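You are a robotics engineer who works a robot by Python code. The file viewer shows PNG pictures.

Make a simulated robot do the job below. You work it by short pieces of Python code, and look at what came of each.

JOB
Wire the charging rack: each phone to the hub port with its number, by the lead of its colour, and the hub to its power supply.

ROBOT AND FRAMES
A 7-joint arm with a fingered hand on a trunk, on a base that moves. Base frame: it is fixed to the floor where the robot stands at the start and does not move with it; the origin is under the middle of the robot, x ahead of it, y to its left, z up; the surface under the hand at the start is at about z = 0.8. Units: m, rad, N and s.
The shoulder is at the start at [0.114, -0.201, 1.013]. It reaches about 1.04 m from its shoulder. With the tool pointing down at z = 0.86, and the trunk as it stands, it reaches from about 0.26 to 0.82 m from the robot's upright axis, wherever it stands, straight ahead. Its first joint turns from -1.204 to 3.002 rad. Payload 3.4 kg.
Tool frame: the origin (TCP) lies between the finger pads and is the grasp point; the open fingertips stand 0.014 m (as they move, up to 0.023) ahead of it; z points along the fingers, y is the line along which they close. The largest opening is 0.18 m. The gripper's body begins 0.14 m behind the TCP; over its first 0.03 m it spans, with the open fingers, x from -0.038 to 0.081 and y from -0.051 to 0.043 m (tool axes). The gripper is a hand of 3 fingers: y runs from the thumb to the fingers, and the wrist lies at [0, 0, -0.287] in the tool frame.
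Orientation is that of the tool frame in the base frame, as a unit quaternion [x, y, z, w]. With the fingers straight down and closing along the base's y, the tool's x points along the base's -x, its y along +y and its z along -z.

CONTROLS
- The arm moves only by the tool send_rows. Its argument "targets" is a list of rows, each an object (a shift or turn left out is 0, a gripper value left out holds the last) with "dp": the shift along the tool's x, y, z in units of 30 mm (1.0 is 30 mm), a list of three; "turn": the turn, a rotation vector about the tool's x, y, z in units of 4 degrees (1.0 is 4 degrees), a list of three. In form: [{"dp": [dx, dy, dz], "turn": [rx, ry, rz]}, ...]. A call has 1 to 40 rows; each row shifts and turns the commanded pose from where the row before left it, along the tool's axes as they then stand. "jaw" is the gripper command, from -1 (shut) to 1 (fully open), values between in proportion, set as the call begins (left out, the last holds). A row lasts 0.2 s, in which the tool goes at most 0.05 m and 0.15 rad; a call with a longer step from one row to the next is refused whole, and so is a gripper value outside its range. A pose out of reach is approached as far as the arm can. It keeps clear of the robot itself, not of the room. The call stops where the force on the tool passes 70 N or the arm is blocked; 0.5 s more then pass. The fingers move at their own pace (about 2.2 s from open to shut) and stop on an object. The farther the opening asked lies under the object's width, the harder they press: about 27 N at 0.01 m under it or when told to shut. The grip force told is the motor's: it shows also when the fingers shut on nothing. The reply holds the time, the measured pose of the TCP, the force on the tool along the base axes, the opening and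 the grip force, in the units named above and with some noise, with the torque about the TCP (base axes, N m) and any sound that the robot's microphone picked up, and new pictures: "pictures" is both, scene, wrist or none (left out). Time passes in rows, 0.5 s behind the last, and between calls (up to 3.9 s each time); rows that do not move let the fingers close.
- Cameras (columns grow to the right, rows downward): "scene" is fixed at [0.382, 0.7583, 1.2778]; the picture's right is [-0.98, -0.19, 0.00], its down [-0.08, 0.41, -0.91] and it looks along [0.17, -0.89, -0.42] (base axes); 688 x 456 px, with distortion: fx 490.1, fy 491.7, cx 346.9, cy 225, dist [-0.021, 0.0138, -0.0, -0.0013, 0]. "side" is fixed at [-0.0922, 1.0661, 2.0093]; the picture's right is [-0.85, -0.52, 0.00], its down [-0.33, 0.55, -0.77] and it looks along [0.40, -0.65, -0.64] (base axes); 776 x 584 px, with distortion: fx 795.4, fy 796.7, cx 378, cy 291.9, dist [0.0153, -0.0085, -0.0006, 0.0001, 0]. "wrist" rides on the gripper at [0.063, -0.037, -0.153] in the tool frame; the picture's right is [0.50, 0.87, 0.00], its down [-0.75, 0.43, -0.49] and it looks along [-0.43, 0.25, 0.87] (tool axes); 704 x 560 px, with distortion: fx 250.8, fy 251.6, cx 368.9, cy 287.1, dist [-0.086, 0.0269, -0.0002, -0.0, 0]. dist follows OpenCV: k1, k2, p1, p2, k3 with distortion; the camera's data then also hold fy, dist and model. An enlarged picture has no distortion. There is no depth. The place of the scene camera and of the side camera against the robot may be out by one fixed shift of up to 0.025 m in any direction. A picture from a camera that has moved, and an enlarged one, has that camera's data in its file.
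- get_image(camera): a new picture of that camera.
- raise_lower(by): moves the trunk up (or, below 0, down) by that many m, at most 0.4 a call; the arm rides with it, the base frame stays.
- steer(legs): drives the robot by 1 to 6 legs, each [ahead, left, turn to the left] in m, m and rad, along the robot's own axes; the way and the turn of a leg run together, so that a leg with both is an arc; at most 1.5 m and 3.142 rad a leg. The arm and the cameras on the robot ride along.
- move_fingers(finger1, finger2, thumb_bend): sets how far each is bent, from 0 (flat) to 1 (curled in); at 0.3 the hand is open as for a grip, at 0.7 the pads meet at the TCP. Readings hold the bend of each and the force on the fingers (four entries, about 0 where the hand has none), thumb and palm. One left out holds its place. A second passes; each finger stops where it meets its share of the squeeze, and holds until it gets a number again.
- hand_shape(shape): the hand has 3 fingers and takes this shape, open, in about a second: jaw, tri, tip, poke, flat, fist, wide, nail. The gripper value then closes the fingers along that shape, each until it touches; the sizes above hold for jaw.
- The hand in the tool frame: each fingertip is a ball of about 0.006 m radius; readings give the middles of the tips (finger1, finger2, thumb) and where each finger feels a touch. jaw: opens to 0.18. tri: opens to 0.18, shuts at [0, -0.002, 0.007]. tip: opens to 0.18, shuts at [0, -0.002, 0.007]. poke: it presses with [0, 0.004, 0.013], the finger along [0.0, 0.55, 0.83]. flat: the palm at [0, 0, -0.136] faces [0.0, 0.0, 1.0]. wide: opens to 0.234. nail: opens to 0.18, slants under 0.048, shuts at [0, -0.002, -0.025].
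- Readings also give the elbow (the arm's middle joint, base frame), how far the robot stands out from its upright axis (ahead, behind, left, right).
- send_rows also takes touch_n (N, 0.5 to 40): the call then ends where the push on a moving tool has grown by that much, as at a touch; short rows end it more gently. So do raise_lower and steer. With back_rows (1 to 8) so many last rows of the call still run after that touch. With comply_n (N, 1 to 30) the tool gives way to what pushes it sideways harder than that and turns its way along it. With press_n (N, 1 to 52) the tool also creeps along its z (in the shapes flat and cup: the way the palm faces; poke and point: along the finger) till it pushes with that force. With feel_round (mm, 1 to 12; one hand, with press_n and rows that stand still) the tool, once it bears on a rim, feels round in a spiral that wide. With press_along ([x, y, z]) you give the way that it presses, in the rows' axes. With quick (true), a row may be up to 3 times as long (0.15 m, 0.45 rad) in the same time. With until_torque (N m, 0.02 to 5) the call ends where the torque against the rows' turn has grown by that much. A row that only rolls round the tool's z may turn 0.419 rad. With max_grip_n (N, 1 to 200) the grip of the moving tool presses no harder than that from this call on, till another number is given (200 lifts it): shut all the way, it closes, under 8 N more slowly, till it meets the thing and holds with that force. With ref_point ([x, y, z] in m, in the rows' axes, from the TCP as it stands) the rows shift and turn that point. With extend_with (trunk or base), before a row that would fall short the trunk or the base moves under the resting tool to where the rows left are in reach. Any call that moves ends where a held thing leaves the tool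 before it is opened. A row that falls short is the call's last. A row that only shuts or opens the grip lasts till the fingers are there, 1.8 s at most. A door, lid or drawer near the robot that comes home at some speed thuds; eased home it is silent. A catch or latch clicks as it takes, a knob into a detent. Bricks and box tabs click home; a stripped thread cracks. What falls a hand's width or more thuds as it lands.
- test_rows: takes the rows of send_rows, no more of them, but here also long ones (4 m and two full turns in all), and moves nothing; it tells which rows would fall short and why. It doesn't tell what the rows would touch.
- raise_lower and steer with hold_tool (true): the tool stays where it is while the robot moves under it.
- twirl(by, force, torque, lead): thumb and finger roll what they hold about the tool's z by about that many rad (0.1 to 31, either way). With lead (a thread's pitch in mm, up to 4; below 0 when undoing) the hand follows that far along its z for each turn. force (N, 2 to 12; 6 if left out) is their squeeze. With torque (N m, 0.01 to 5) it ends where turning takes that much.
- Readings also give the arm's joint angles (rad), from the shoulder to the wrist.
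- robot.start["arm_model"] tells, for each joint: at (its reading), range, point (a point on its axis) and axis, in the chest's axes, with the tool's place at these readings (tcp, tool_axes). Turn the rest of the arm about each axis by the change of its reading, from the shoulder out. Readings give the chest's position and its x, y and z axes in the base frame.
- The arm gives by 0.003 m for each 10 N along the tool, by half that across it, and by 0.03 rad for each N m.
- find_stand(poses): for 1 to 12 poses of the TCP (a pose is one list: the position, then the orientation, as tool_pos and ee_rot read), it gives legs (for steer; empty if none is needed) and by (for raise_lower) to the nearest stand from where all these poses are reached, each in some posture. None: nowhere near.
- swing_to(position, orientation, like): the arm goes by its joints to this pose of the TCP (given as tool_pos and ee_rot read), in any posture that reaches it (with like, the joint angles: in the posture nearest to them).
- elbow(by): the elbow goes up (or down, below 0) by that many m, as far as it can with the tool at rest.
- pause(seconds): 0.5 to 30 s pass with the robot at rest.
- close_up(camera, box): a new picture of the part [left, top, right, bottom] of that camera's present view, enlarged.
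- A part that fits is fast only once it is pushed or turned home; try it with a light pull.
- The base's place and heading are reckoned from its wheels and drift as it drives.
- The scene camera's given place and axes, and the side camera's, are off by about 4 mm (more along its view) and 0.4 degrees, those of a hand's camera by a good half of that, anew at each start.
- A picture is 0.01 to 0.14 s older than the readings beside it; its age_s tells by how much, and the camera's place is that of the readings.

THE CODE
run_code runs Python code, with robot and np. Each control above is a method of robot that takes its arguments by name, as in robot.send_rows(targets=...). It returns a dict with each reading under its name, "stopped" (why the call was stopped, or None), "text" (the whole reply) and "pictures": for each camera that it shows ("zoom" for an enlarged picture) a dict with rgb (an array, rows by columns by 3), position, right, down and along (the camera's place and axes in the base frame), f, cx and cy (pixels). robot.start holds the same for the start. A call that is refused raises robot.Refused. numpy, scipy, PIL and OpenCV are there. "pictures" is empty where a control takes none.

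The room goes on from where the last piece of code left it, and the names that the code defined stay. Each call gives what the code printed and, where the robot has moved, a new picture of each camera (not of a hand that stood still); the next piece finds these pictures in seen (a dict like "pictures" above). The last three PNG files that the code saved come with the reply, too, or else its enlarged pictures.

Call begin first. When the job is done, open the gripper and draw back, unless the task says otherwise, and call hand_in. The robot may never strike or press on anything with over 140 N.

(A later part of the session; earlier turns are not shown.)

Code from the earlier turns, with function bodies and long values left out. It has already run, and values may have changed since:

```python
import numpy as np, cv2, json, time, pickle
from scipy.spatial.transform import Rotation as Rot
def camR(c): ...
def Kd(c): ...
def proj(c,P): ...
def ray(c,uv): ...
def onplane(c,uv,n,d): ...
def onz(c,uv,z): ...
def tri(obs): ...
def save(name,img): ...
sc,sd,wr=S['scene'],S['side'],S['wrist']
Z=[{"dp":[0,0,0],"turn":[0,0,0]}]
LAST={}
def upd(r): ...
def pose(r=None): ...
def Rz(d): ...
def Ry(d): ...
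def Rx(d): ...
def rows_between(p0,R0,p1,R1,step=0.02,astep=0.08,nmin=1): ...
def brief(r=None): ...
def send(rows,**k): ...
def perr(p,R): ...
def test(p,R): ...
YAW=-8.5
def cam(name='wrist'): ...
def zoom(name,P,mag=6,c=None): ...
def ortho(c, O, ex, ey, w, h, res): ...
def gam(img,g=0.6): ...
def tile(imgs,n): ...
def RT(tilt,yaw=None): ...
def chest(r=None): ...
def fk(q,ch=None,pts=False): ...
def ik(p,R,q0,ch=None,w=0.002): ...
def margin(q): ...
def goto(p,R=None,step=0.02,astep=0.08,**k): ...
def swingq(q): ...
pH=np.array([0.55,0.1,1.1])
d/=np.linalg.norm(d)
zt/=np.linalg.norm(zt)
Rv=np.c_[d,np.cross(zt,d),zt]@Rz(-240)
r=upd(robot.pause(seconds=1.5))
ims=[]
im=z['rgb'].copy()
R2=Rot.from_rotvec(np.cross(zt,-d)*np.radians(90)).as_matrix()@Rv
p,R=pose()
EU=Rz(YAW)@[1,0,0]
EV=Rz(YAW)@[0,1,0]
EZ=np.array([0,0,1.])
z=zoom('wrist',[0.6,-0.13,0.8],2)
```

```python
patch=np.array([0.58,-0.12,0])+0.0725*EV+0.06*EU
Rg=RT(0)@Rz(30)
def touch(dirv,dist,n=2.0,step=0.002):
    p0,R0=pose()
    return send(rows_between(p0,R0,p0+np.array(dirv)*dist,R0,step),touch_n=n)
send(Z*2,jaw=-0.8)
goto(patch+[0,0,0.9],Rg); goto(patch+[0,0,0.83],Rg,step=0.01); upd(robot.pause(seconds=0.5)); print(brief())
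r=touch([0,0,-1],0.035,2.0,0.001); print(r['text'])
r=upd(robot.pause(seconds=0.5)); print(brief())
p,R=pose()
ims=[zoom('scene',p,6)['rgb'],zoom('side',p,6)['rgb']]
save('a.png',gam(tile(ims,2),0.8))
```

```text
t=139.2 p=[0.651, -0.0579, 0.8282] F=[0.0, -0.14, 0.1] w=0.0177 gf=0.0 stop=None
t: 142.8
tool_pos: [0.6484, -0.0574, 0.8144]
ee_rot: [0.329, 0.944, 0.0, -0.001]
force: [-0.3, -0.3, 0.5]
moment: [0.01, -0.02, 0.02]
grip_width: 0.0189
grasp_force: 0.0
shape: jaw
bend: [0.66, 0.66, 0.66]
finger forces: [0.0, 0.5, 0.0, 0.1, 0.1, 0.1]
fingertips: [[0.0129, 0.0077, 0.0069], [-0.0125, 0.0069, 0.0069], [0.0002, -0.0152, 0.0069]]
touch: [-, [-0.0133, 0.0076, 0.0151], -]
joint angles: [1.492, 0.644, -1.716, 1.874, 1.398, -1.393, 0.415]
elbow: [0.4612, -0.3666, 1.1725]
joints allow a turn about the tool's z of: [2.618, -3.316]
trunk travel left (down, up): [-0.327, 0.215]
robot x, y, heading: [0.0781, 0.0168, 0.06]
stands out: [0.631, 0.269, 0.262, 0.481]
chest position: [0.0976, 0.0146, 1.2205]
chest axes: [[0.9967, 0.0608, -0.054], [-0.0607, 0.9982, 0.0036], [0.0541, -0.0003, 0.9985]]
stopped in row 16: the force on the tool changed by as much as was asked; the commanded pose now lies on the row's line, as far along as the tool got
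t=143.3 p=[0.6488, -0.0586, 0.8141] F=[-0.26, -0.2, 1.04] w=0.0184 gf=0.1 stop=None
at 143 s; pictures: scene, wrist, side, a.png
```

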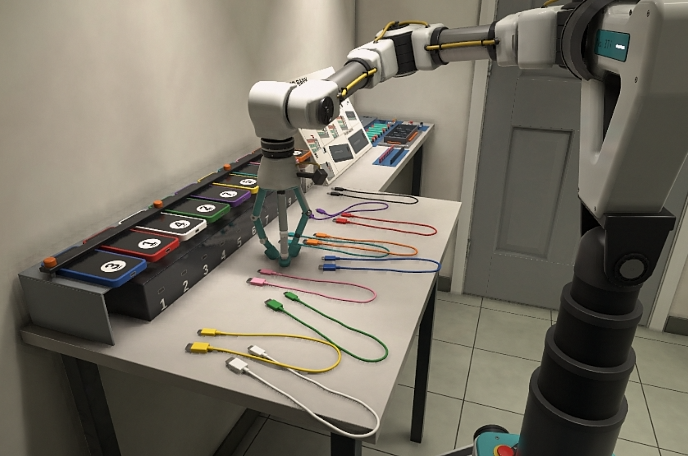

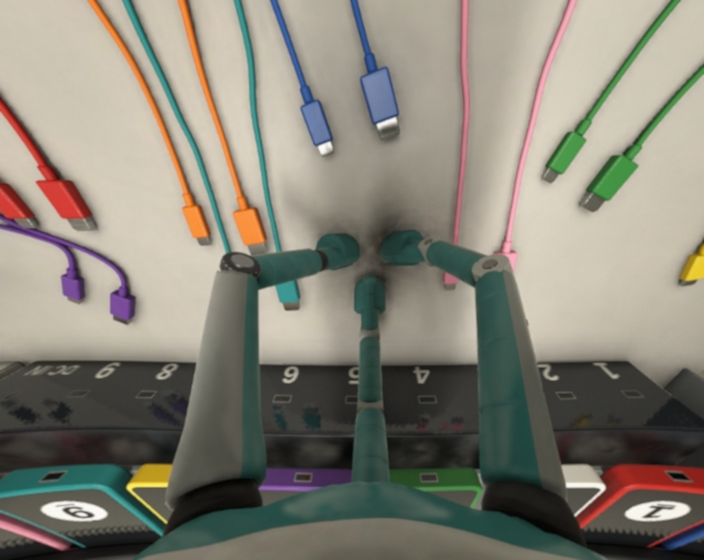

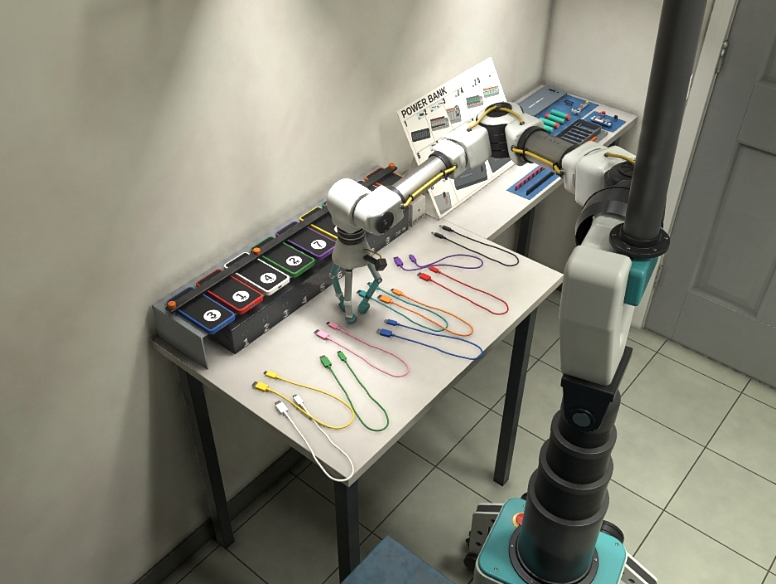

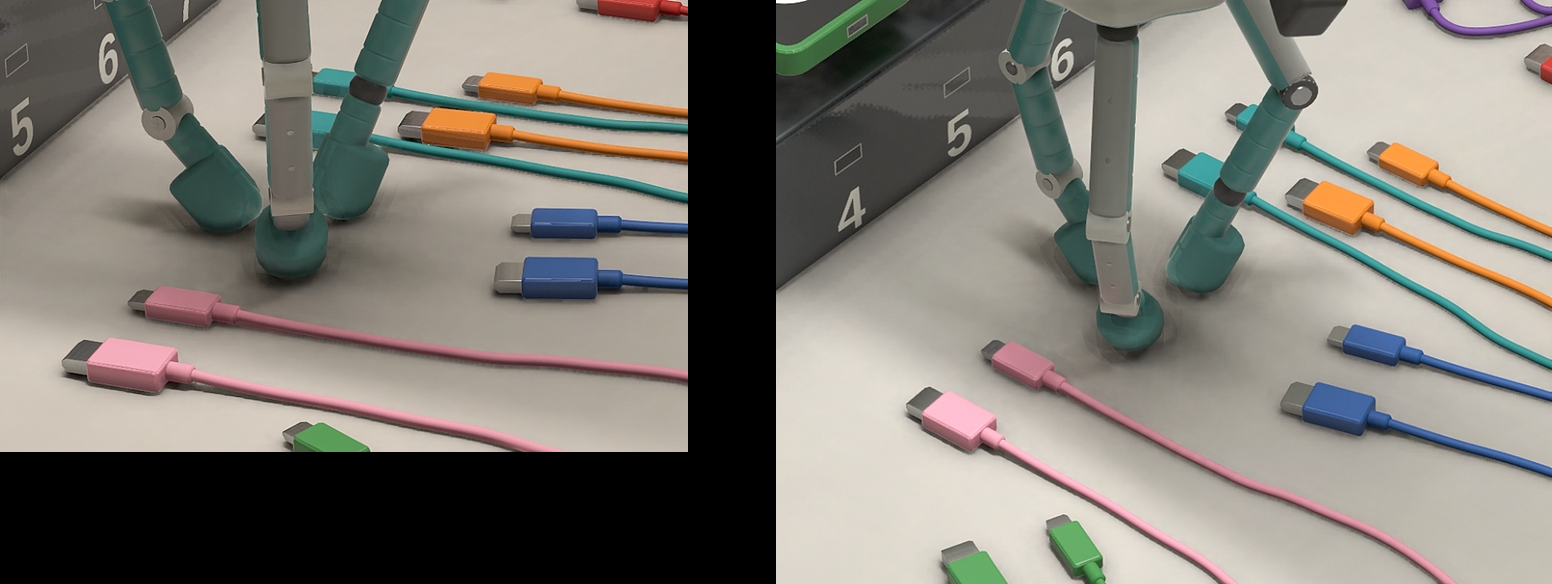

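```python
def probe(R,zstart,label,pre=None):
    goto(patch+[0,0,zstart+0.02],R,step=0.01)
    if pre: pre()
    goto(patch+[0,0,zstart],R,step=0.01)
    r=touch([0,0,-1],0.05,2.5,0.001)
    T=[];P=[];FT=[]
    for i in range(4):
        r=upd(robot.pause(seconds=0.5)); p,Rm=pose()
        T.append(r.get('touch')); P.append(p)
    ft=np.array(r['fingertips'])
    print(label,brief(),'\n  tips z',(p+ft@Rm.T)[:,2],'ff',r['finger forces'],'\n  tips',ft.tolist(),'\n  touch',T[-3:])
    return r
goto(pose()[0]+[0,0,0.02],step=0.01)
probe(Rg,0.83,'jaw-0.6',lambda:send(Z*2,jaw=-0.6))
probe(Rg,0.83,'jaw-0.9',lambda:send(Z*2,jaw=-0.9))
probe(RT(15)@Rz(30),0.835,'jaw-0.8 tilt15',lambda:send(Z*2,jaw=-0.8))
probe(RT(30)@Rz(30),0.84,'jaw-0.8 tilt30')
goto(patch+[0,0,0.9],Rg,step=0.01)
```

```text
jaw-0.6 t=153.9 p=[0.6512, -0.0584, 0.8147] F=[-0.13, 0.01, 0.29] w=0.035 gf=0.1 stop=None 
  tips z [0.8066 0.8075 0.8068] ff [0.1, 0.2, 0.0, 0.1, 0.3, 0.0] 
  tips [[0.021, 0.0121, 0.0081], [-0.0214, 0.0115, 0.0072], [0.0001, -0.025, 0.0079]] 
  touch [None, None, None]
jaw-0.9 t=163.7 p=[0.6503, -0.0579, 0.8144] F=[-0.1, -0.15, 0.36] w=0.0097 gf=0.1 stop=None 
  tips z [0.808  0.8075 0.8073] ff [0.1, 0.2, 0.1, 0.0, 0.3, 0.1] 
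  tips [[0.0086, 0.0064, 0.0064], [-0.0105, 0.0051, 0.0069], [0.0001, -0.0109, 0.0071]] 
  touch [[None, None, [0.0004, -0.0122, 0.0153]], None, None]
jaw-0.8 tilt15 t=174.4 p=[0.6472, -0.0568, 0.818] F=[0.17, -0.03, 1.43] w=0.0181 gf=0.1 stop=None 
  tips z [0.8094 0.8152 0.809 ] ff [0.0, 0.0, 0.0, 0.0, 1.6, 0.0] 
  tips [[0.0124, 0.008, 0.0071], [-0.0128, 0.0079, 0.0069], [0.0, -0.0144, 0.0074]] 
  touch [[None, None, [0.0037, -0.0165, 0.0146]], [None, None, [0.0043, -0.0172, 0.0134]], [None, None, [0.0041, -0.0166, 0.0143]]]
jaw-0.8 tilt30 t=185.3 p=[0.6482, -0.0555, 0.8189] F=[-0.71, -0.16, 1.54] w=0.018 gf=0.1 stop=None 
  tips z [0.8094 0.8205 0.8091] ff [0.0, 0.0, 0.0, 0.0, 1.9, 0.0] 
  tips [[0.0124, 0.008, 0.0071], [-0.0128, 0.0079, 0.0069], [-0.0003, -0.0153, 0.007]] 
  touch [[None, None, [0.0039, -0.0167, 0.0149]], [None, None, [0.0043, -0.0173, 0.0151]], [None, None, [0.0035, -0.0166, 0.0153]]]
at 188 s; pictures: scene, wrist, side
```

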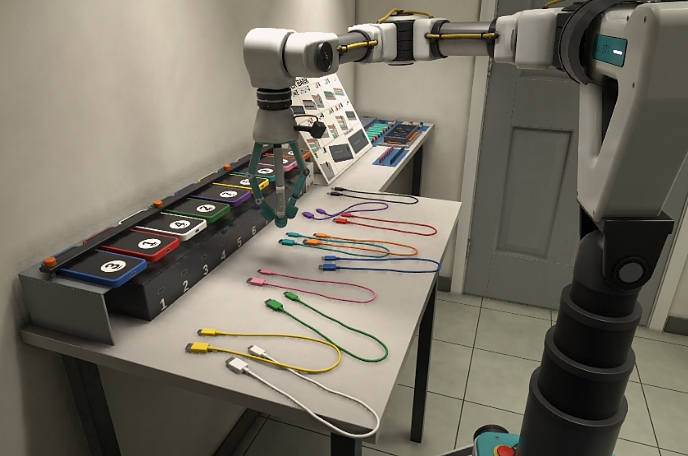

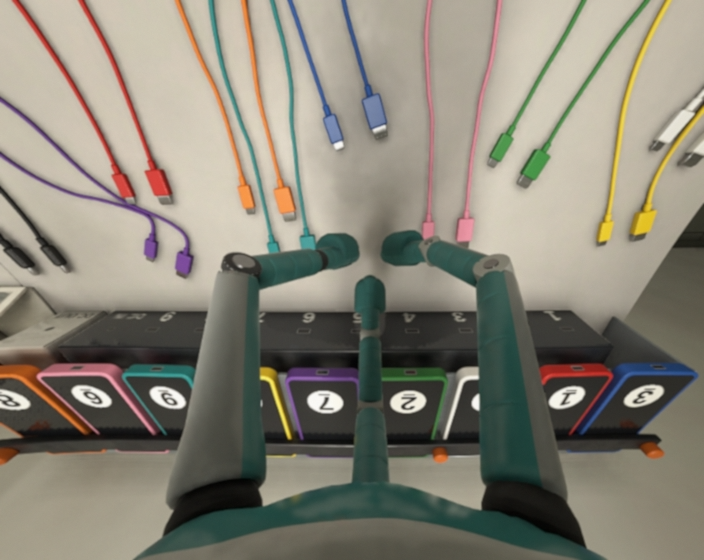

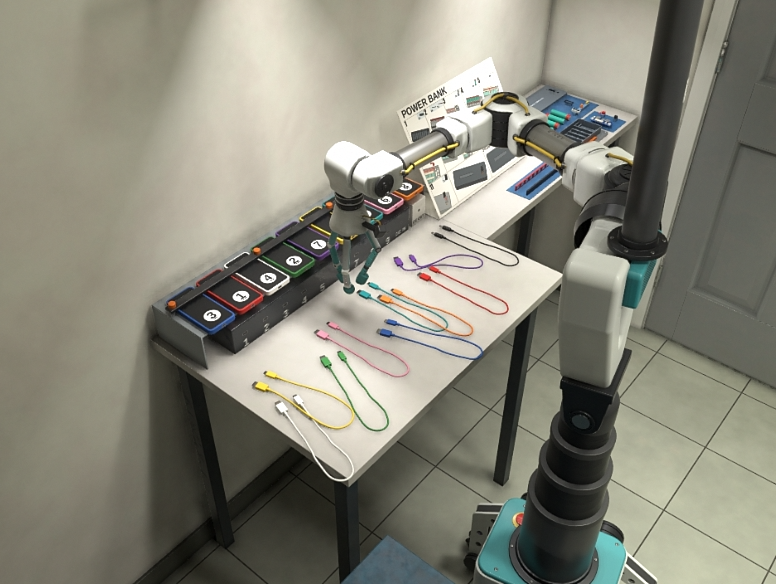

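```python
goto([0.58,0.02,1.0],Rg)
def fs(l,r=None):
    r=r or LAST
    print(l,r['shape'],r['bend'],r['fingertips'],'w',r['grip_width'],'gf',r['grasp_force'],r['finger forces'])
upd(robot.hand_shape(shape='nail')); fs('nail open')
send(Z*3,jaw=-0.5); fs('-0.5')
send(Z*3,jaw=-0.7); fs('-0.7')
ims=[zoom('scene',pose()[0]+[0,0,0.05],5)['rgb']]
upd(robot.move_fingers(finger2=0.1)); fs('f2 0.1'); upd(robot.pause(seconds=1.5)); fs('..')
ims.append(zoom('scene',pose()[0]+[0,0,0.05],5)['rgb'])
upd(robot.move_fingers(finger1=0.72)); fs('f1 .72'); upd(robot.pause(seconds=1.5)); fs('..')
ims.append(zoom('scene',pose()[0]+[0,0,0.05],5)['rgb'])
upd(robot.move_fingers(thumb_bend=0.5)); fs('th .5'); upd(robot.pause(seconds=1.5)); fs('..')
ims.append(zoom('scene',pose()[0]+[0,0,0.05],5)['rgb'])
save('a.png',gam(tile(ims,2),0.8))
for s in ['poke','flat','fist','wide','tri']:
    upd(robot.hand_shape(shape=s)); upd(robot.pause(seconds=1.5)); fs(s)
```

```text
nail open nail [0.3, 0.3, 0.29] [[0.0828, 0.0478, 0.0079], [-0.082, 0.0486, 0.0082], [-0.0005, -0.0949, 0.007]] w 0.1802 gf 0.1 [0.1, 0.0, 0.1, 0.1, 0.1, 0.0]
-0.5 nail [0.64, 0.64, 0.48] [[0.0249, 0.0147, -0.025], [-0.0253, 0.0136, -0.0255], [-0.0008, -0.0296, -0.0244]] w 0.0454 gf 0.1 [0.0, 0.1, 0.0, 0.1, 0.1, 0.1]
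-0.7 nail [0.7, 0.7, 0.48] [[0.017, 0.0094, -0.0252], [-0.0171, 0.0098, -0.0248], [0.0001, -0.0206, -0.0242]] w 0.0283 gf 0.0 [0.1, 0.0, 0.0, 0.0, 0.1, 0.0]
f2 0.1 fingers [0.7, 0.5, 0.48] [[0.017, 0.0094, -0.0252], [-0.0459, 0.0278, -0.0046], [0.0001, -0.0206, -0.0242]] w 0.0198 gf 0.0 [0.1, 0.0, 0.0, 0.1, 0.0, 0.1]
.. fingers [0.7, 0.31, 0.48] [[0.017, 0.0094, -0.0252], [-0.0813, 0.0474, 0.002], [0.0001, -0.0206, -0.0242]] w 0.0198 gf 0.3 [0.0, 0.1, 0.1, 0.0, 0.0, 0.1]
f1 .72 fingers [0.78, 0.1, 0.48] [[-0.0106, -0.0072, -0.0111], [-0.108, 0.062, -0.0055], [0.0001, -0.0206, -0.0242]] w 0.0077 gf 0.0 [0.0, 0.0, 0.0, 0.0, 0.0, 0.0]
.. fingers [0.72, 0.1, 0.48] [[-0.0007, -0.0005, 0.0045], [-0.108, 0.062, -0.0055], [0.0001, -0.0206, -0.0242]] w 0.0199 gf 0.0 [0.0, 0.1, 0.0, 0.0, 0.1, 0.0]
th .5 fingers [0.72, 0.1, 0.5] [[-0.0007, -0.0005, 0.0045], [-0.108, 0.062, -0.0055], [0.0001, -0.0311, -0.0008]] w 0.0164 gf 0.1 [0.1, 0.0, 0.1, 0.0, 0.1, 0.0]
.. fingers [0.72, 0.1, 0.5] [[-0.0007, -0.0005, 0.0045], [-0.108, 0.062, -0.0055], [0.0, -0.051, 0.0077]] w 0.0363 gf 0.0 [0.1, 0.0, 0.1, 0.1, 0.1, 0.1]
poke poke [0.74, 0.74, 0.7] [[0.0121, 0.0086, -0.0454], [-0.0138, 0.0082, -0.0466], [-0.0006, 0.0005, 0.0065]] w 0.0 gf 0.0 [0.0, 0.0, 0.1, 0.1, 0.0, 0.1]
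flat flat [0.68, 0.69, 0.0] [[-0.0019, 0.0082, 0.022], [-0.0011, -0.0033, 0.0198], [0.0006, 0.0784, -0.0203]] w 0.0 gf 0.0 [0.0, 0.0, 0.1, 0.0, 0.0, 0.1]
fist fist [1.0, 1.0, 0.7] [[-0.0405, -0.0237, -0.1252], [0.0367, -0.0203, -0.1444], [-0.0005, 0.0844, -0.0351]] w 0.0 gf 0.0 [0.0, 0.1, 0.0, 0.0, 0.0, 0.0]
wide wide [0.1, 0.11, 0.31] [[0.108, 0.0615, -0.0101], [-0.1082, 0.0616, -0.0103], [-0.0009, -0.124, -0.0095]] w 0.2338 gf 0.1 [0.1, 0.0, 0.0, 0.0, 0.1, 0.1]
tri tri [0.3, 0.3, 0.3] [[0.0846, 0.047, 0.0073], [-0.0835, 0.0485, 0.0065], [-0.0003, -0.0971, 0.0073]] w 0.1788 gf 0.0 [0.0, 0.0, 0.0, 0.1, 0.1, 0.1]
at 216 s; pictures: scene, wrist, side, a.png
```

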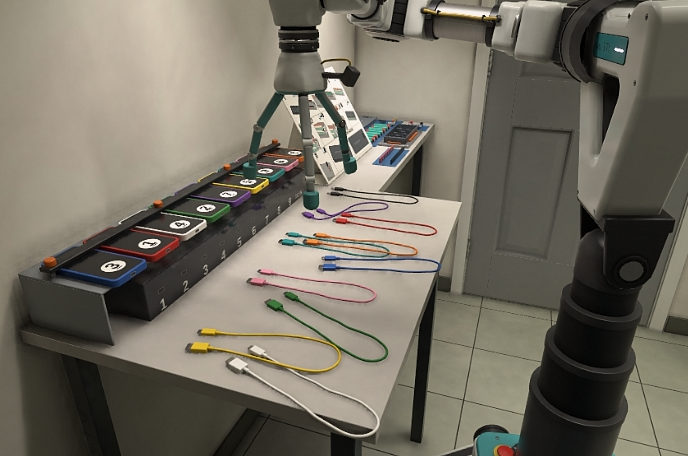

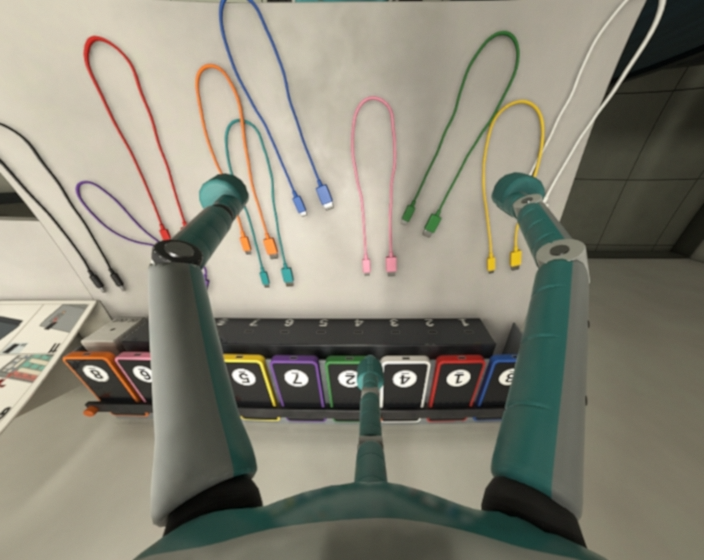

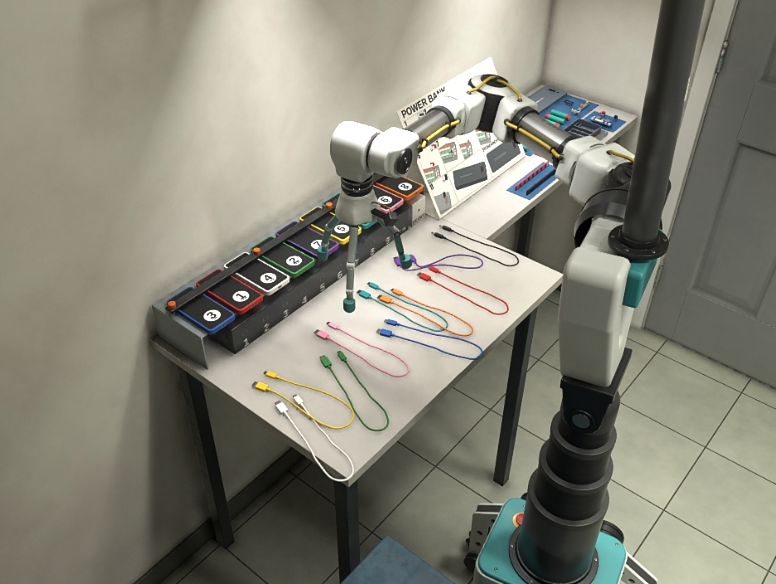

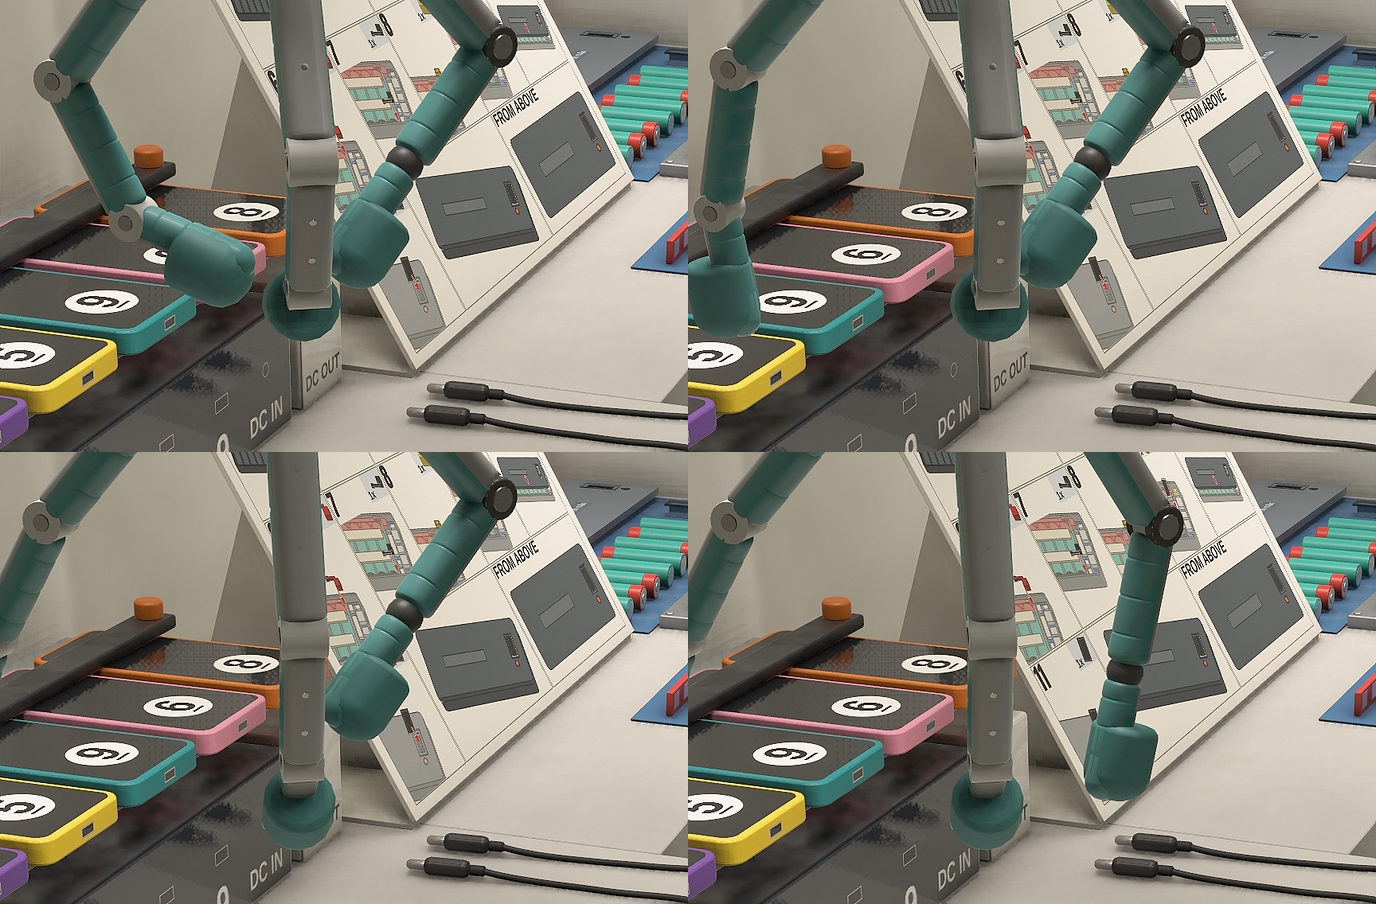

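```python
def W(u,v,z): return u*EU+v*EV+z*EZ
def UVZ(p): p=np.array(p); return np.array([p@EU,p@EV,p@EZ]).T
ports={}
for i in range(9):
    ports[f'H{i+1}']=W(0.758,0.269-0.06*i,0.838)
COL=['blue','red','white','green','purple','yellow','teal','pink','orange']
NUM=dict(zip(COL,[3,1,4,2,7,5,9,6,8]))
for i,cn in enumerate(COL): ports[cn]=W(0.758,0.319-0.08*i,0.897)
ports['DCIN']=W(0.758,-0.271,0.838); ports['DCOUT']=W(0.758,-0.33,0.838)
upd(robot.hand_shape(shape='wide'))
views=[]
def survey(u,v,z,R,rad=0.125):
    goto(W(u,v,z),R); r=upd(robot.pause(seconds=1.0)); c=cam(); p,Rm=pose()
    vv={'p':p,'R':Rm,'z':{}}
    for k,P in ports.items():
        if abs(UVZ(P)[1]-UVZ(c['position'])[1])<rad or (P-c['position'])@c['along']/np.linalg.norm(P-c['position'])>0.93:
            vv['z'][k]=zoom('wrist',P,6,c)
    views.append(vv); print(brief(),r['joint angles'],list(vv['z']))
t0=time.time()
survey(0.63,0.0,0.95,RT(30)@Rz(30))
print(time.time()-t0)
vv=views[-1]
save('a.png',gam(tile([ortho(z,ports[k],-EV,EZ,0.04,0.03,0.0001) for k,z in vv['z'].items()],4),0.7))
```

```text
t=220.3 p=[0.6237, -0.0933, 0.9491] F=[0.26, 0.05, 0.07] w=0.2339 gf=0.0 stop=None [1.595, 0.846, -1.703, 2.436, 0.932, -1.614, 0.764] ['H4', 'H5', 'H6', 'H7', 'green', 'purple', 'yellow']
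8.45842981338501
at 220 s; pictures: scene, wrist, side, a.png
```

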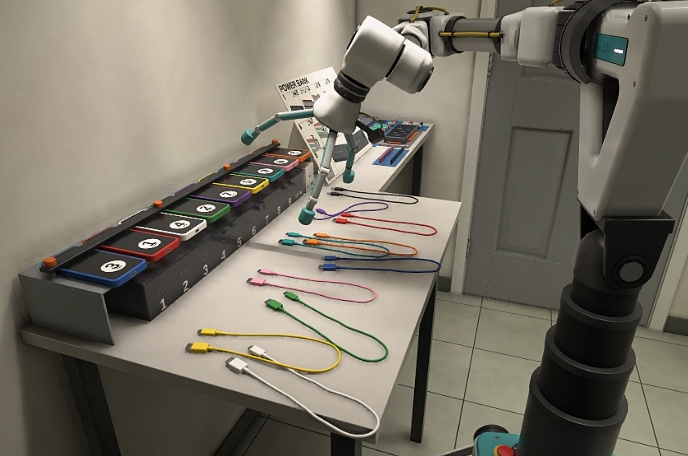

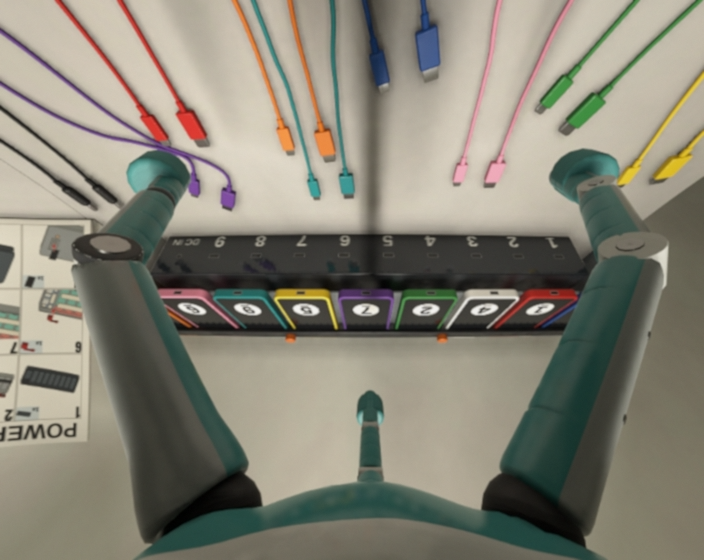

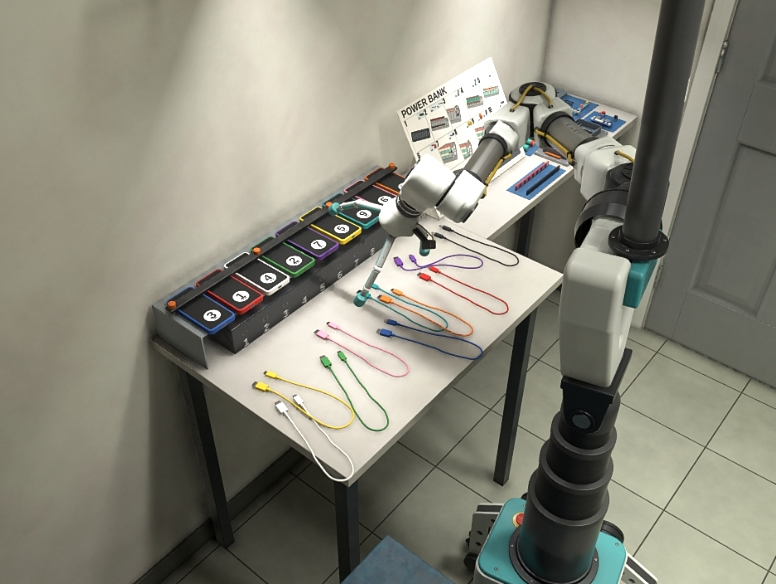

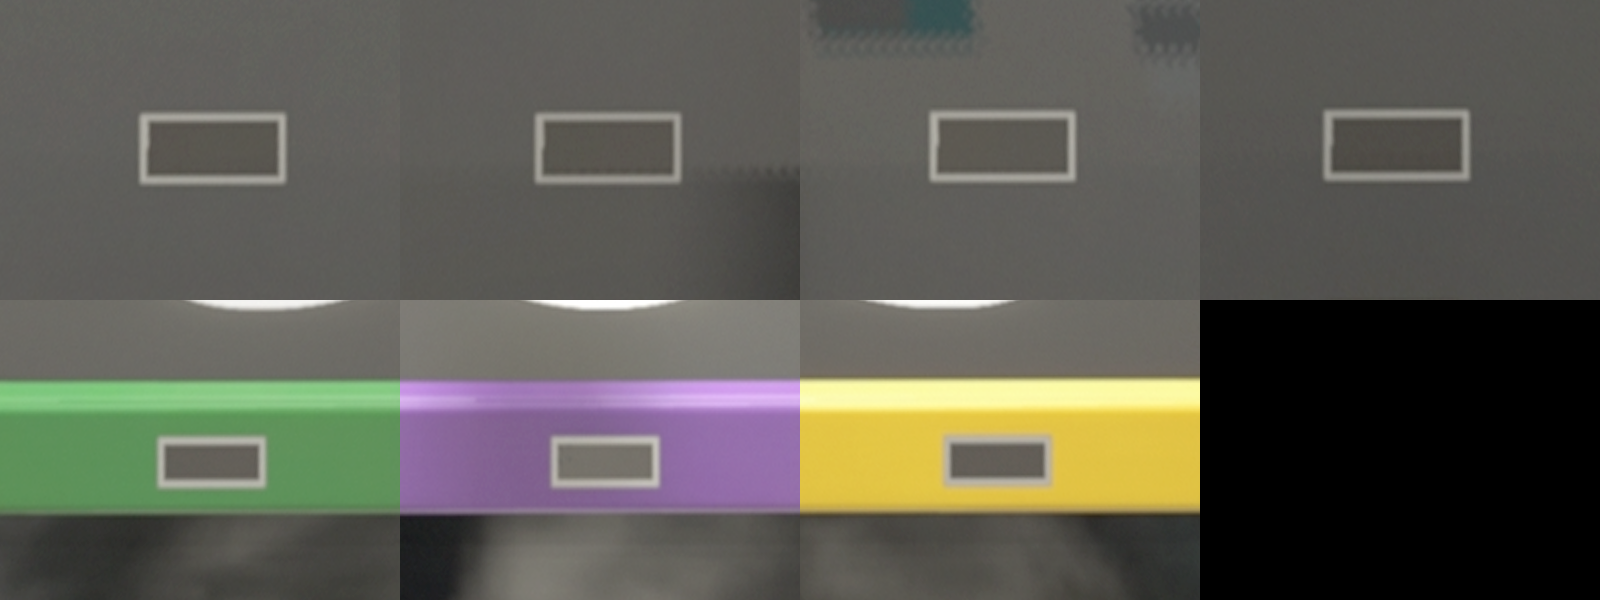

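```python
survey(0.64,-0.14,0.95,RT(25)@Rz(30))
survey(0.62,-0.25,0.96,RT(20)@Rz(30))
survey(0.62,-0.22,0.97,RT(20)@Rz(-20),0.1)
survey(0.63,-0.1,0.97,RT(20)@Rz(80),0.1)
survey(0.63,0.05,0.98,RT(20)@Rz(-30),0.1)
survey(0.64,0.14,0.95,RT(30)@Rz(30))
survey(0.65,0.27,0.96,RT(25)@Rz(30))
survey(0.64,0.15,0.98,RT(25)@Rz(85),0.1)
survey(0.66,0.1,0.96,RT(5)@Rz(30),0.1)
survey(0.64,0.12,0.93,RT(48)@Rz(30),0.1)
```

```text
t=223.3 p=[0.6138, -0.2316, 0.9508] F=[-0.05, -0.23, 0.14] w=0.2339 gf=0.1 stop=None [1.616, 1.241, -1.669, 2.468, 1.042, -1.459, 0.424] ['H6', 'H7', 'H8', 'H9', 'yellow', 'teal', 'pink']
t=226.0 p=[0.5755, -0.3373, 0.9575] F=[0.14, -0.16, -0.05] w=0.2339 gf=0.1 stop=None [1.634, 1.524, -1.588, 2.445, 1.244, -1.419, 0.11] ['H8', 'H9', 'teal', 'pink', 'orange', 'DCIN', 'DCOUT']
t=229.7 p=[0.5824, -0.3102, 0.9697] F=[0.15, 0.49, 0.29] w=0.2339 gf=0.0 stop=None [1.618, 1.454, -1.538, 2.459, 1.253, -1.473, -0.691] ['H5', 'H6', 'H7', 'H8', 'H9', 'purple', 'yellow', 'teal', 'pink', 'orange', 'DCIN', 'DCOUT']
t=235.6 p=[0.6077, -0.1945, 0.973] F=[-0.09, -0.06, 0.21] w=0.2339 gf=0.0 stop=None [1.662, 1.126, -1.578, 2.433, 1.243, -1.56, 1.349] ['H5', 'H6', 'H7', 'H8', 'H9', 'purple', 'yellow', 'teal', 'pink', 'orange', 'DCIN', 'DCOUT']
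t=242.1 p=[0.6306, -0.0421, 0.9801] F=[0.07, 0.18, 0.13] w=0.2339 gf=0.1 stop=None [1.775, 0.7, -1.691, 2.274, 1.293, -1.553, -0.302] ['H1', 'H2', 'H3', 'H4', 'H5', 'H6', 'H7', 'red', 'white', 'green', 'purple', 'yellow']
t=246.4 p=[0.6536, 0.043, 0.9497] F=[-0.15, 0.01, -0.18] w=0.2339 gf=0.1 stop=None [1.613, 0.457, -1.676, 2.182, 1.002, -1.679, 0.881] ['H2', 'H3', 'H4', 'H5', 'red', 'white', 'green']
t=249.4 p=[0.6803, 0.1732, 0.96] F=[0.16, 0.02, -0.01] w=0.2339 gf=0.0 stop=None [1.63, 0.122, -1.62, 1.773, 1.143, -1.653, 0.806] ['H1', 'H2', 'H3', 'blue', 'red', 'white']
t=253.6 p=[0.6564, 0.0519, 0.9807] F=[-0.13, -0.15, 0.07] w=0.2339 gf=0.1 stop=None [1.567, 0.435, -1.504, 2.101, 1.126, -1.752, 1.728] ['H1', 'H2', 'H3', 'H4', 'H5', 'H6', 'H7', 'red', 'white', 'green', 'purple', 'yellow']
t=257.6 p=[0.6681, 0.0027, 0.9571] F=[0.01, 0.09, 0.1] w=0.2339 gf=0.1 stop=None [1.6, 0.522, -1.471, 1.873, 1.484, -1.662, 0.508] ['H2', 'H3', 'H4', 'H5', 'white', 'green', 'purple']
t=261.2 p=[0.6502, 0.0242, 0.9322] F=[-0.04, 0.13, 0.05] w=0.2339 gf=0.1 stop=None [1.515, 0.459, -1.89, 2.292, 0.522, -1.796, 1.035] ['H2', 'H3', 'H4', 'H5', 'white', 'green']
at 261 s; pictures: scene, wrist, side, 360_zoom.png, 361_zoom.png, 362_zoom.png
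```

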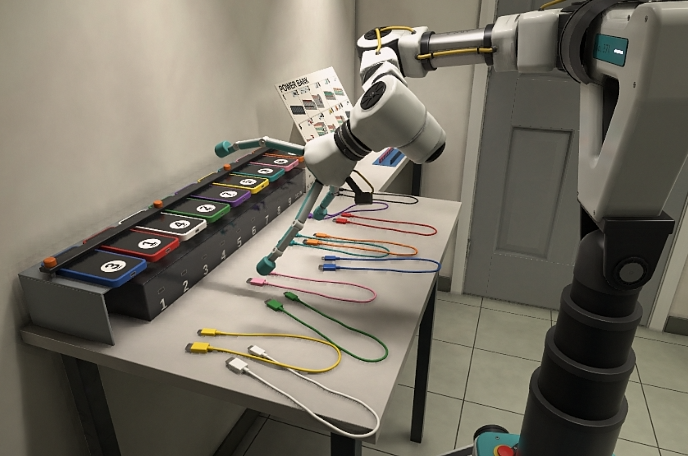

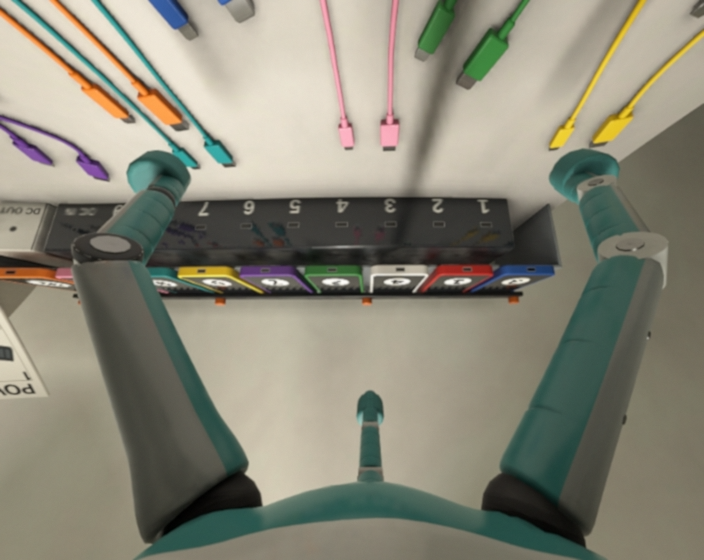

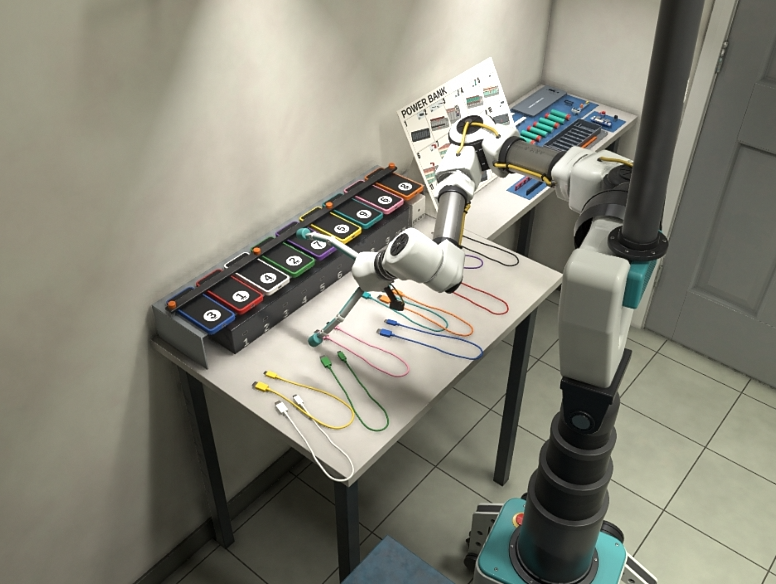

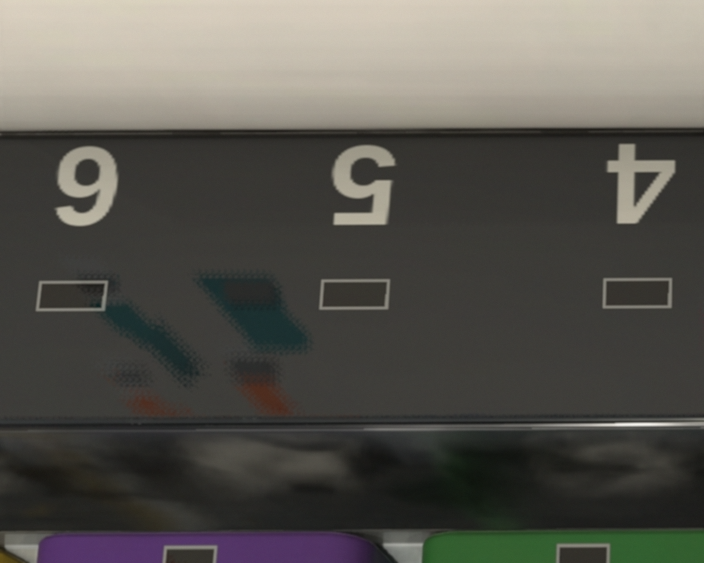

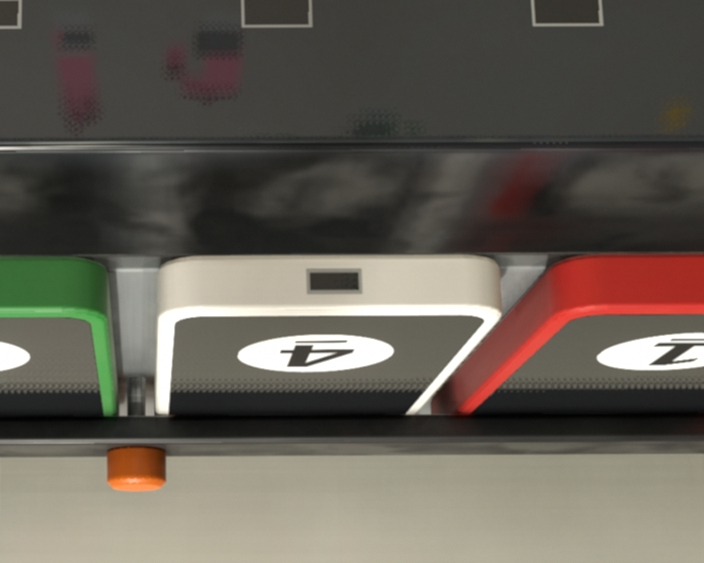

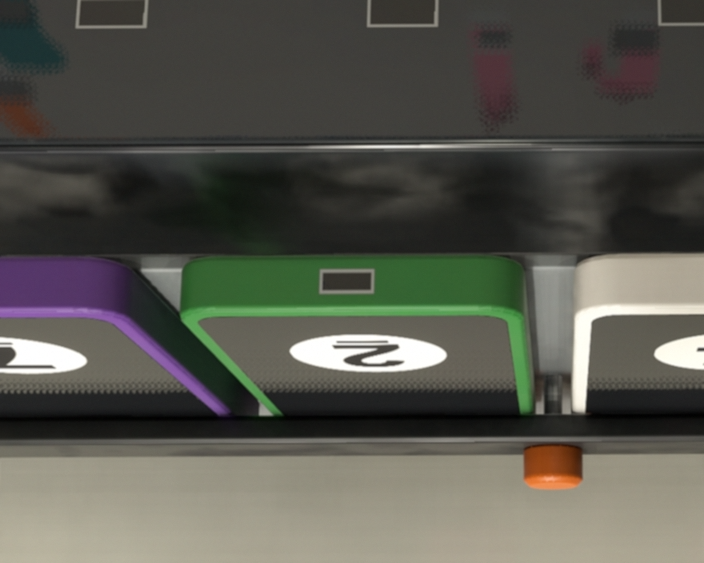

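```python
lib4 = r'''
def W(u,v,z): return u*EU+v*EV+z*EZ
def UVZ(p): p=np.array(p); return np.array([p@EU,p@EV,p@EZ]).T
def port_template(k,res=1e-4):
    if k.startswith('DC'):
        n=101;a=(np.arange(n)-50)*res; r=np.hypot(*np.meshgrid(a,a))
        if k=='DCIN': T=((r>0.003)&(r<0.0038))*1.0
        else: T=(r>0.003)*1.0
        M=(r<0.005)*1.0
    else:
        w,h=(0.0073,0.00355) if k[0]=='H' else (0.00545,0.0026)
        m=0.001 if k[0]=='H' else 0.0
        nx=int(round((w+m)/res));ny=int(round((h+m)/res))
        A,B=np.meshgrid(np.arange(-nx,nx+1)*res,np.arange(-ny,ny+1)*res)
        outer=(abs(A)<=w)&(abs(B)<=h); inner=(abs(A)<=w-0.0008)&(abs(B)<=h-0.0008)
        T=(outer&~inner)*1.0; M=np.ones_like(T)
    return cv2.GaussianBlur(T.astype(np.float32),(0,0),1.5),M.astype(np.float32)
def find_port(c,k,P,w=0.034,h=0.024):
    res=1e-4
    im=ortho(c,P,-EV,EZ,w+res,h+res,res); g=im.astype(np.float32).mean(2)
    T,M=port_template(k)
    s=cv2.matchTemplate(g,T,cv2.TM_CCOEFF_NORMED); s=np.nan_to_num(s)
    y,x=np.unravel_index(s.argmax(),s.shape); sc_=s[y,x]; dx=dy=0
    if 0<x<s.shape[1]-1 and 0<y<s.shape[0]-1:
        dx=0.5*(s[y,x-1]-s[y,x+1])/(s[y,x-1]-2*s[y,x]+s[y,x+1]); dy=0.5*(s[y-1,x]-s[y+1,x])/(s[y-1,x]-2*s[y,x]+s[y+1,x])
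    else: sc_=0
    a=(x+dx-(s.shape[1]-1)/2)*res; b=-(y+dy-(s.shape[0]-1)/2)*res
    Q=P-a*EV+b*EZ
    return proj(c,Q)[0],Q,sc_,im
'''
open('/workdir/lib4.py','w').write(lib4); exec(lib4)
obs=[];ims=[]
for i,vv in enumerate(views):
    for k,z in vv['z'].items():
        uv,Q,s,im=find_port(z,k,ports[k])
        if k.startswith('DC'): ims.append(im)
        if s>0.6: obs.append((i,k,uv,z))
        print(i,k,np.round((UVZ(Q)-UVZ(ports[k]))[1:]*1000,2),round(float(s),2),end=' | ')
    print()
save('a.png',gam(tile(ims,4),0.7))
```

```text
0 H4 [-1.3   0.14] 0.98 | 0 H5 [-0.83  0.19] 0.98 | 0 H6 [-0.28  0.37] 0.98 | 0 H7 [0.31 0.48] 0.98 | 0 green [-1.18 -1.23] 0.98 | 0 purple [-0.53 -1.19] 0.97 | 0 yellow [ 0.25 -1.08] 0.99 | 
1 H6 [-2.92  0.9 ] 0.98 | 1 H7 [-2.53  0.9 ] 0.98 | 1 H8 [-2.06  1.09] 0.97 | 1 H9 [-1.63  1.11] 0.97 | 1 yellow [-2.51 -0.56] 0.98 | 1 teal [-1.96 -0.45] 0.96 | 1 pink [-1.31 -0.33] 0.98 | 
2 H8 [-2.38 -1.12] 0.96 | 2 H9 [-2.35 -0.97] 0.96 | 2 teal [-2.37 -2.13] 0.99 | 2 pink [-2.23 -1.97] 0.98 | 2 orange [-2.13 -1.88] 0.99 | 2 DCIN [ 5.72 -0.87] 0.85 | 2 DCOUT [-8.12 -0.71] 0.92 | 
3 H5 [-3.25 -0.41] 0.93 | 3 H6 [-2.86 -0.32] 0.95 | 3 H7 [-2.39 -0.35] 0.96 | 3 H8 [-2.06 -0.3 ] 0.97 | 3 H9 [-1.65 -0.24] 0.96 | 3 purple [-3.03 -1.66] 0.96 | 3 yellow [-2.46 -1.66] 0.98 | 3 teal [-2.   -1.57] 0.99 | 3 pink [-1.42 -1.57] 0.98 | 3 orange [-0.8  -1.66] 0.99 | 3 DCIN [ 6.72 -0.24] 0.87 | 3 DCOUT [-6.72 -0.2 ] 0.92 | 
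4 H5 [-1.9   0.88] 0.97 | 4 H6 [-1.42  1.02] 0.97 | 4 H7 [-0.94  1.02] 0.97 | 4 H8 [-0.37  1.18] 0.97 | 4 H9 [0.28 1.39] 0.96 | 4 purple [-1.63 -0.53] 0.98 | 4 yellow [-1.   -0.51] 0.98 | 4 teal [-0.21 -0.31] 0.99 | 4 pink [ 0.56 -0.18] 0.97 | 4 orange [ 1.45 -0.13] 0.98 | 4 DCIN [8.93 1.43] 0.88 | 4 DCOUT [-4.3   1.51] 0.93 | 
5 H1 [-2.58 -0.14] 0.92 | 5 H2 [-2.31 -0.29] 0.94 | 5 H3 [-1.95 -0.46] 0.95 | 5 H4 [-1.77 -0.41] 0.96 | 5 H5 [-1.5  -0.61] 0.96 | 5 H6 [-1.35 -0.59] 0.96 | 5 H7 [-1.24 -0.75] 0.96 | 5 red [-2.51 -1.4 ] 0.98 | 5 white [-2.08 -1.44] 0.94 | 5 green [-1.65 -1.67] 0.98 | 5 purple [-1.4  -1.67] 0.98 | 5 yellow [-1.2  -1.81] 0.98 | 
6 H2 [-2.5   1.25] 0.96 | 6 H3 [-2.06  1.28] 0.98 | 6 H4 [-1.61  1.49] 0.98 | 6 H5 [-1.12  1.53] 0.98 | 6 red [-2.62 -0.23] 0.99 | 6 white [-1.98 -0.1 ] 0.95 | 6 green [-1.39  0.01] 0.98 | 
7 H1 [-1.65  1.54] 0.97 | 7 H2 [-1.23  1.48] 0.97 | 7 H3 [-0.78  1.41] 0.98 | 7 blue [-2.14  0.06] 0.98 | 7 red [-1.49 -0.04] 0.98 | 7 white [-0.84 -0.05] 0.95 | 
8 H1 [-1.73 -0.04] 0.97 | 8 H2 [-1.33  0.07] 0.97 | 8 H3 [-0.92  0.05] 0.97 | 8 H4 [-0.4   0.07] 0.97 | 8 H5 [0.1  0.05] 0.96 | 8 H6 [0.73 0.18] 0.95 | 8 H7 [1.33 0.03] 0.93 | 8 red [-1.57 -1.36] 0.98 | 8 white [-1.   -1.36] 0.95 | 8 green [-0.3  -1.35] 0.98 | 8 purple [ 0.42 -1.37] 0.98 | 8 yellow [ 1.23 -1.39] 0.97 | 
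9 H2 [-2.    0.15] 0.95 | 9 H3 [-1.64  0.08] 0.94 | 9 H4 [-1.31  0.21] 0.96 | 9 H5 [-0.92  0.1 ] 0.96 | 9 white [-1.73 -1.09] 0.95 | 9 green [-1.25 -1.07] 0.98 | 9 purple [-0.72 -1.13] 0.98 | 
10 H2 [-3.4   1.02] 0.98 | 10 H3 [-2.7   1.12] 0.98 | 10 H4 [-2.05  1.13] 0.98 | 10 H5 [-1.37  1.17] 0.98 | 10 white [-2.78 -0.59] 0.96 | 10 green [-1.87 -0.53] 0.98 |
at 261 s; pictures: a.png
```

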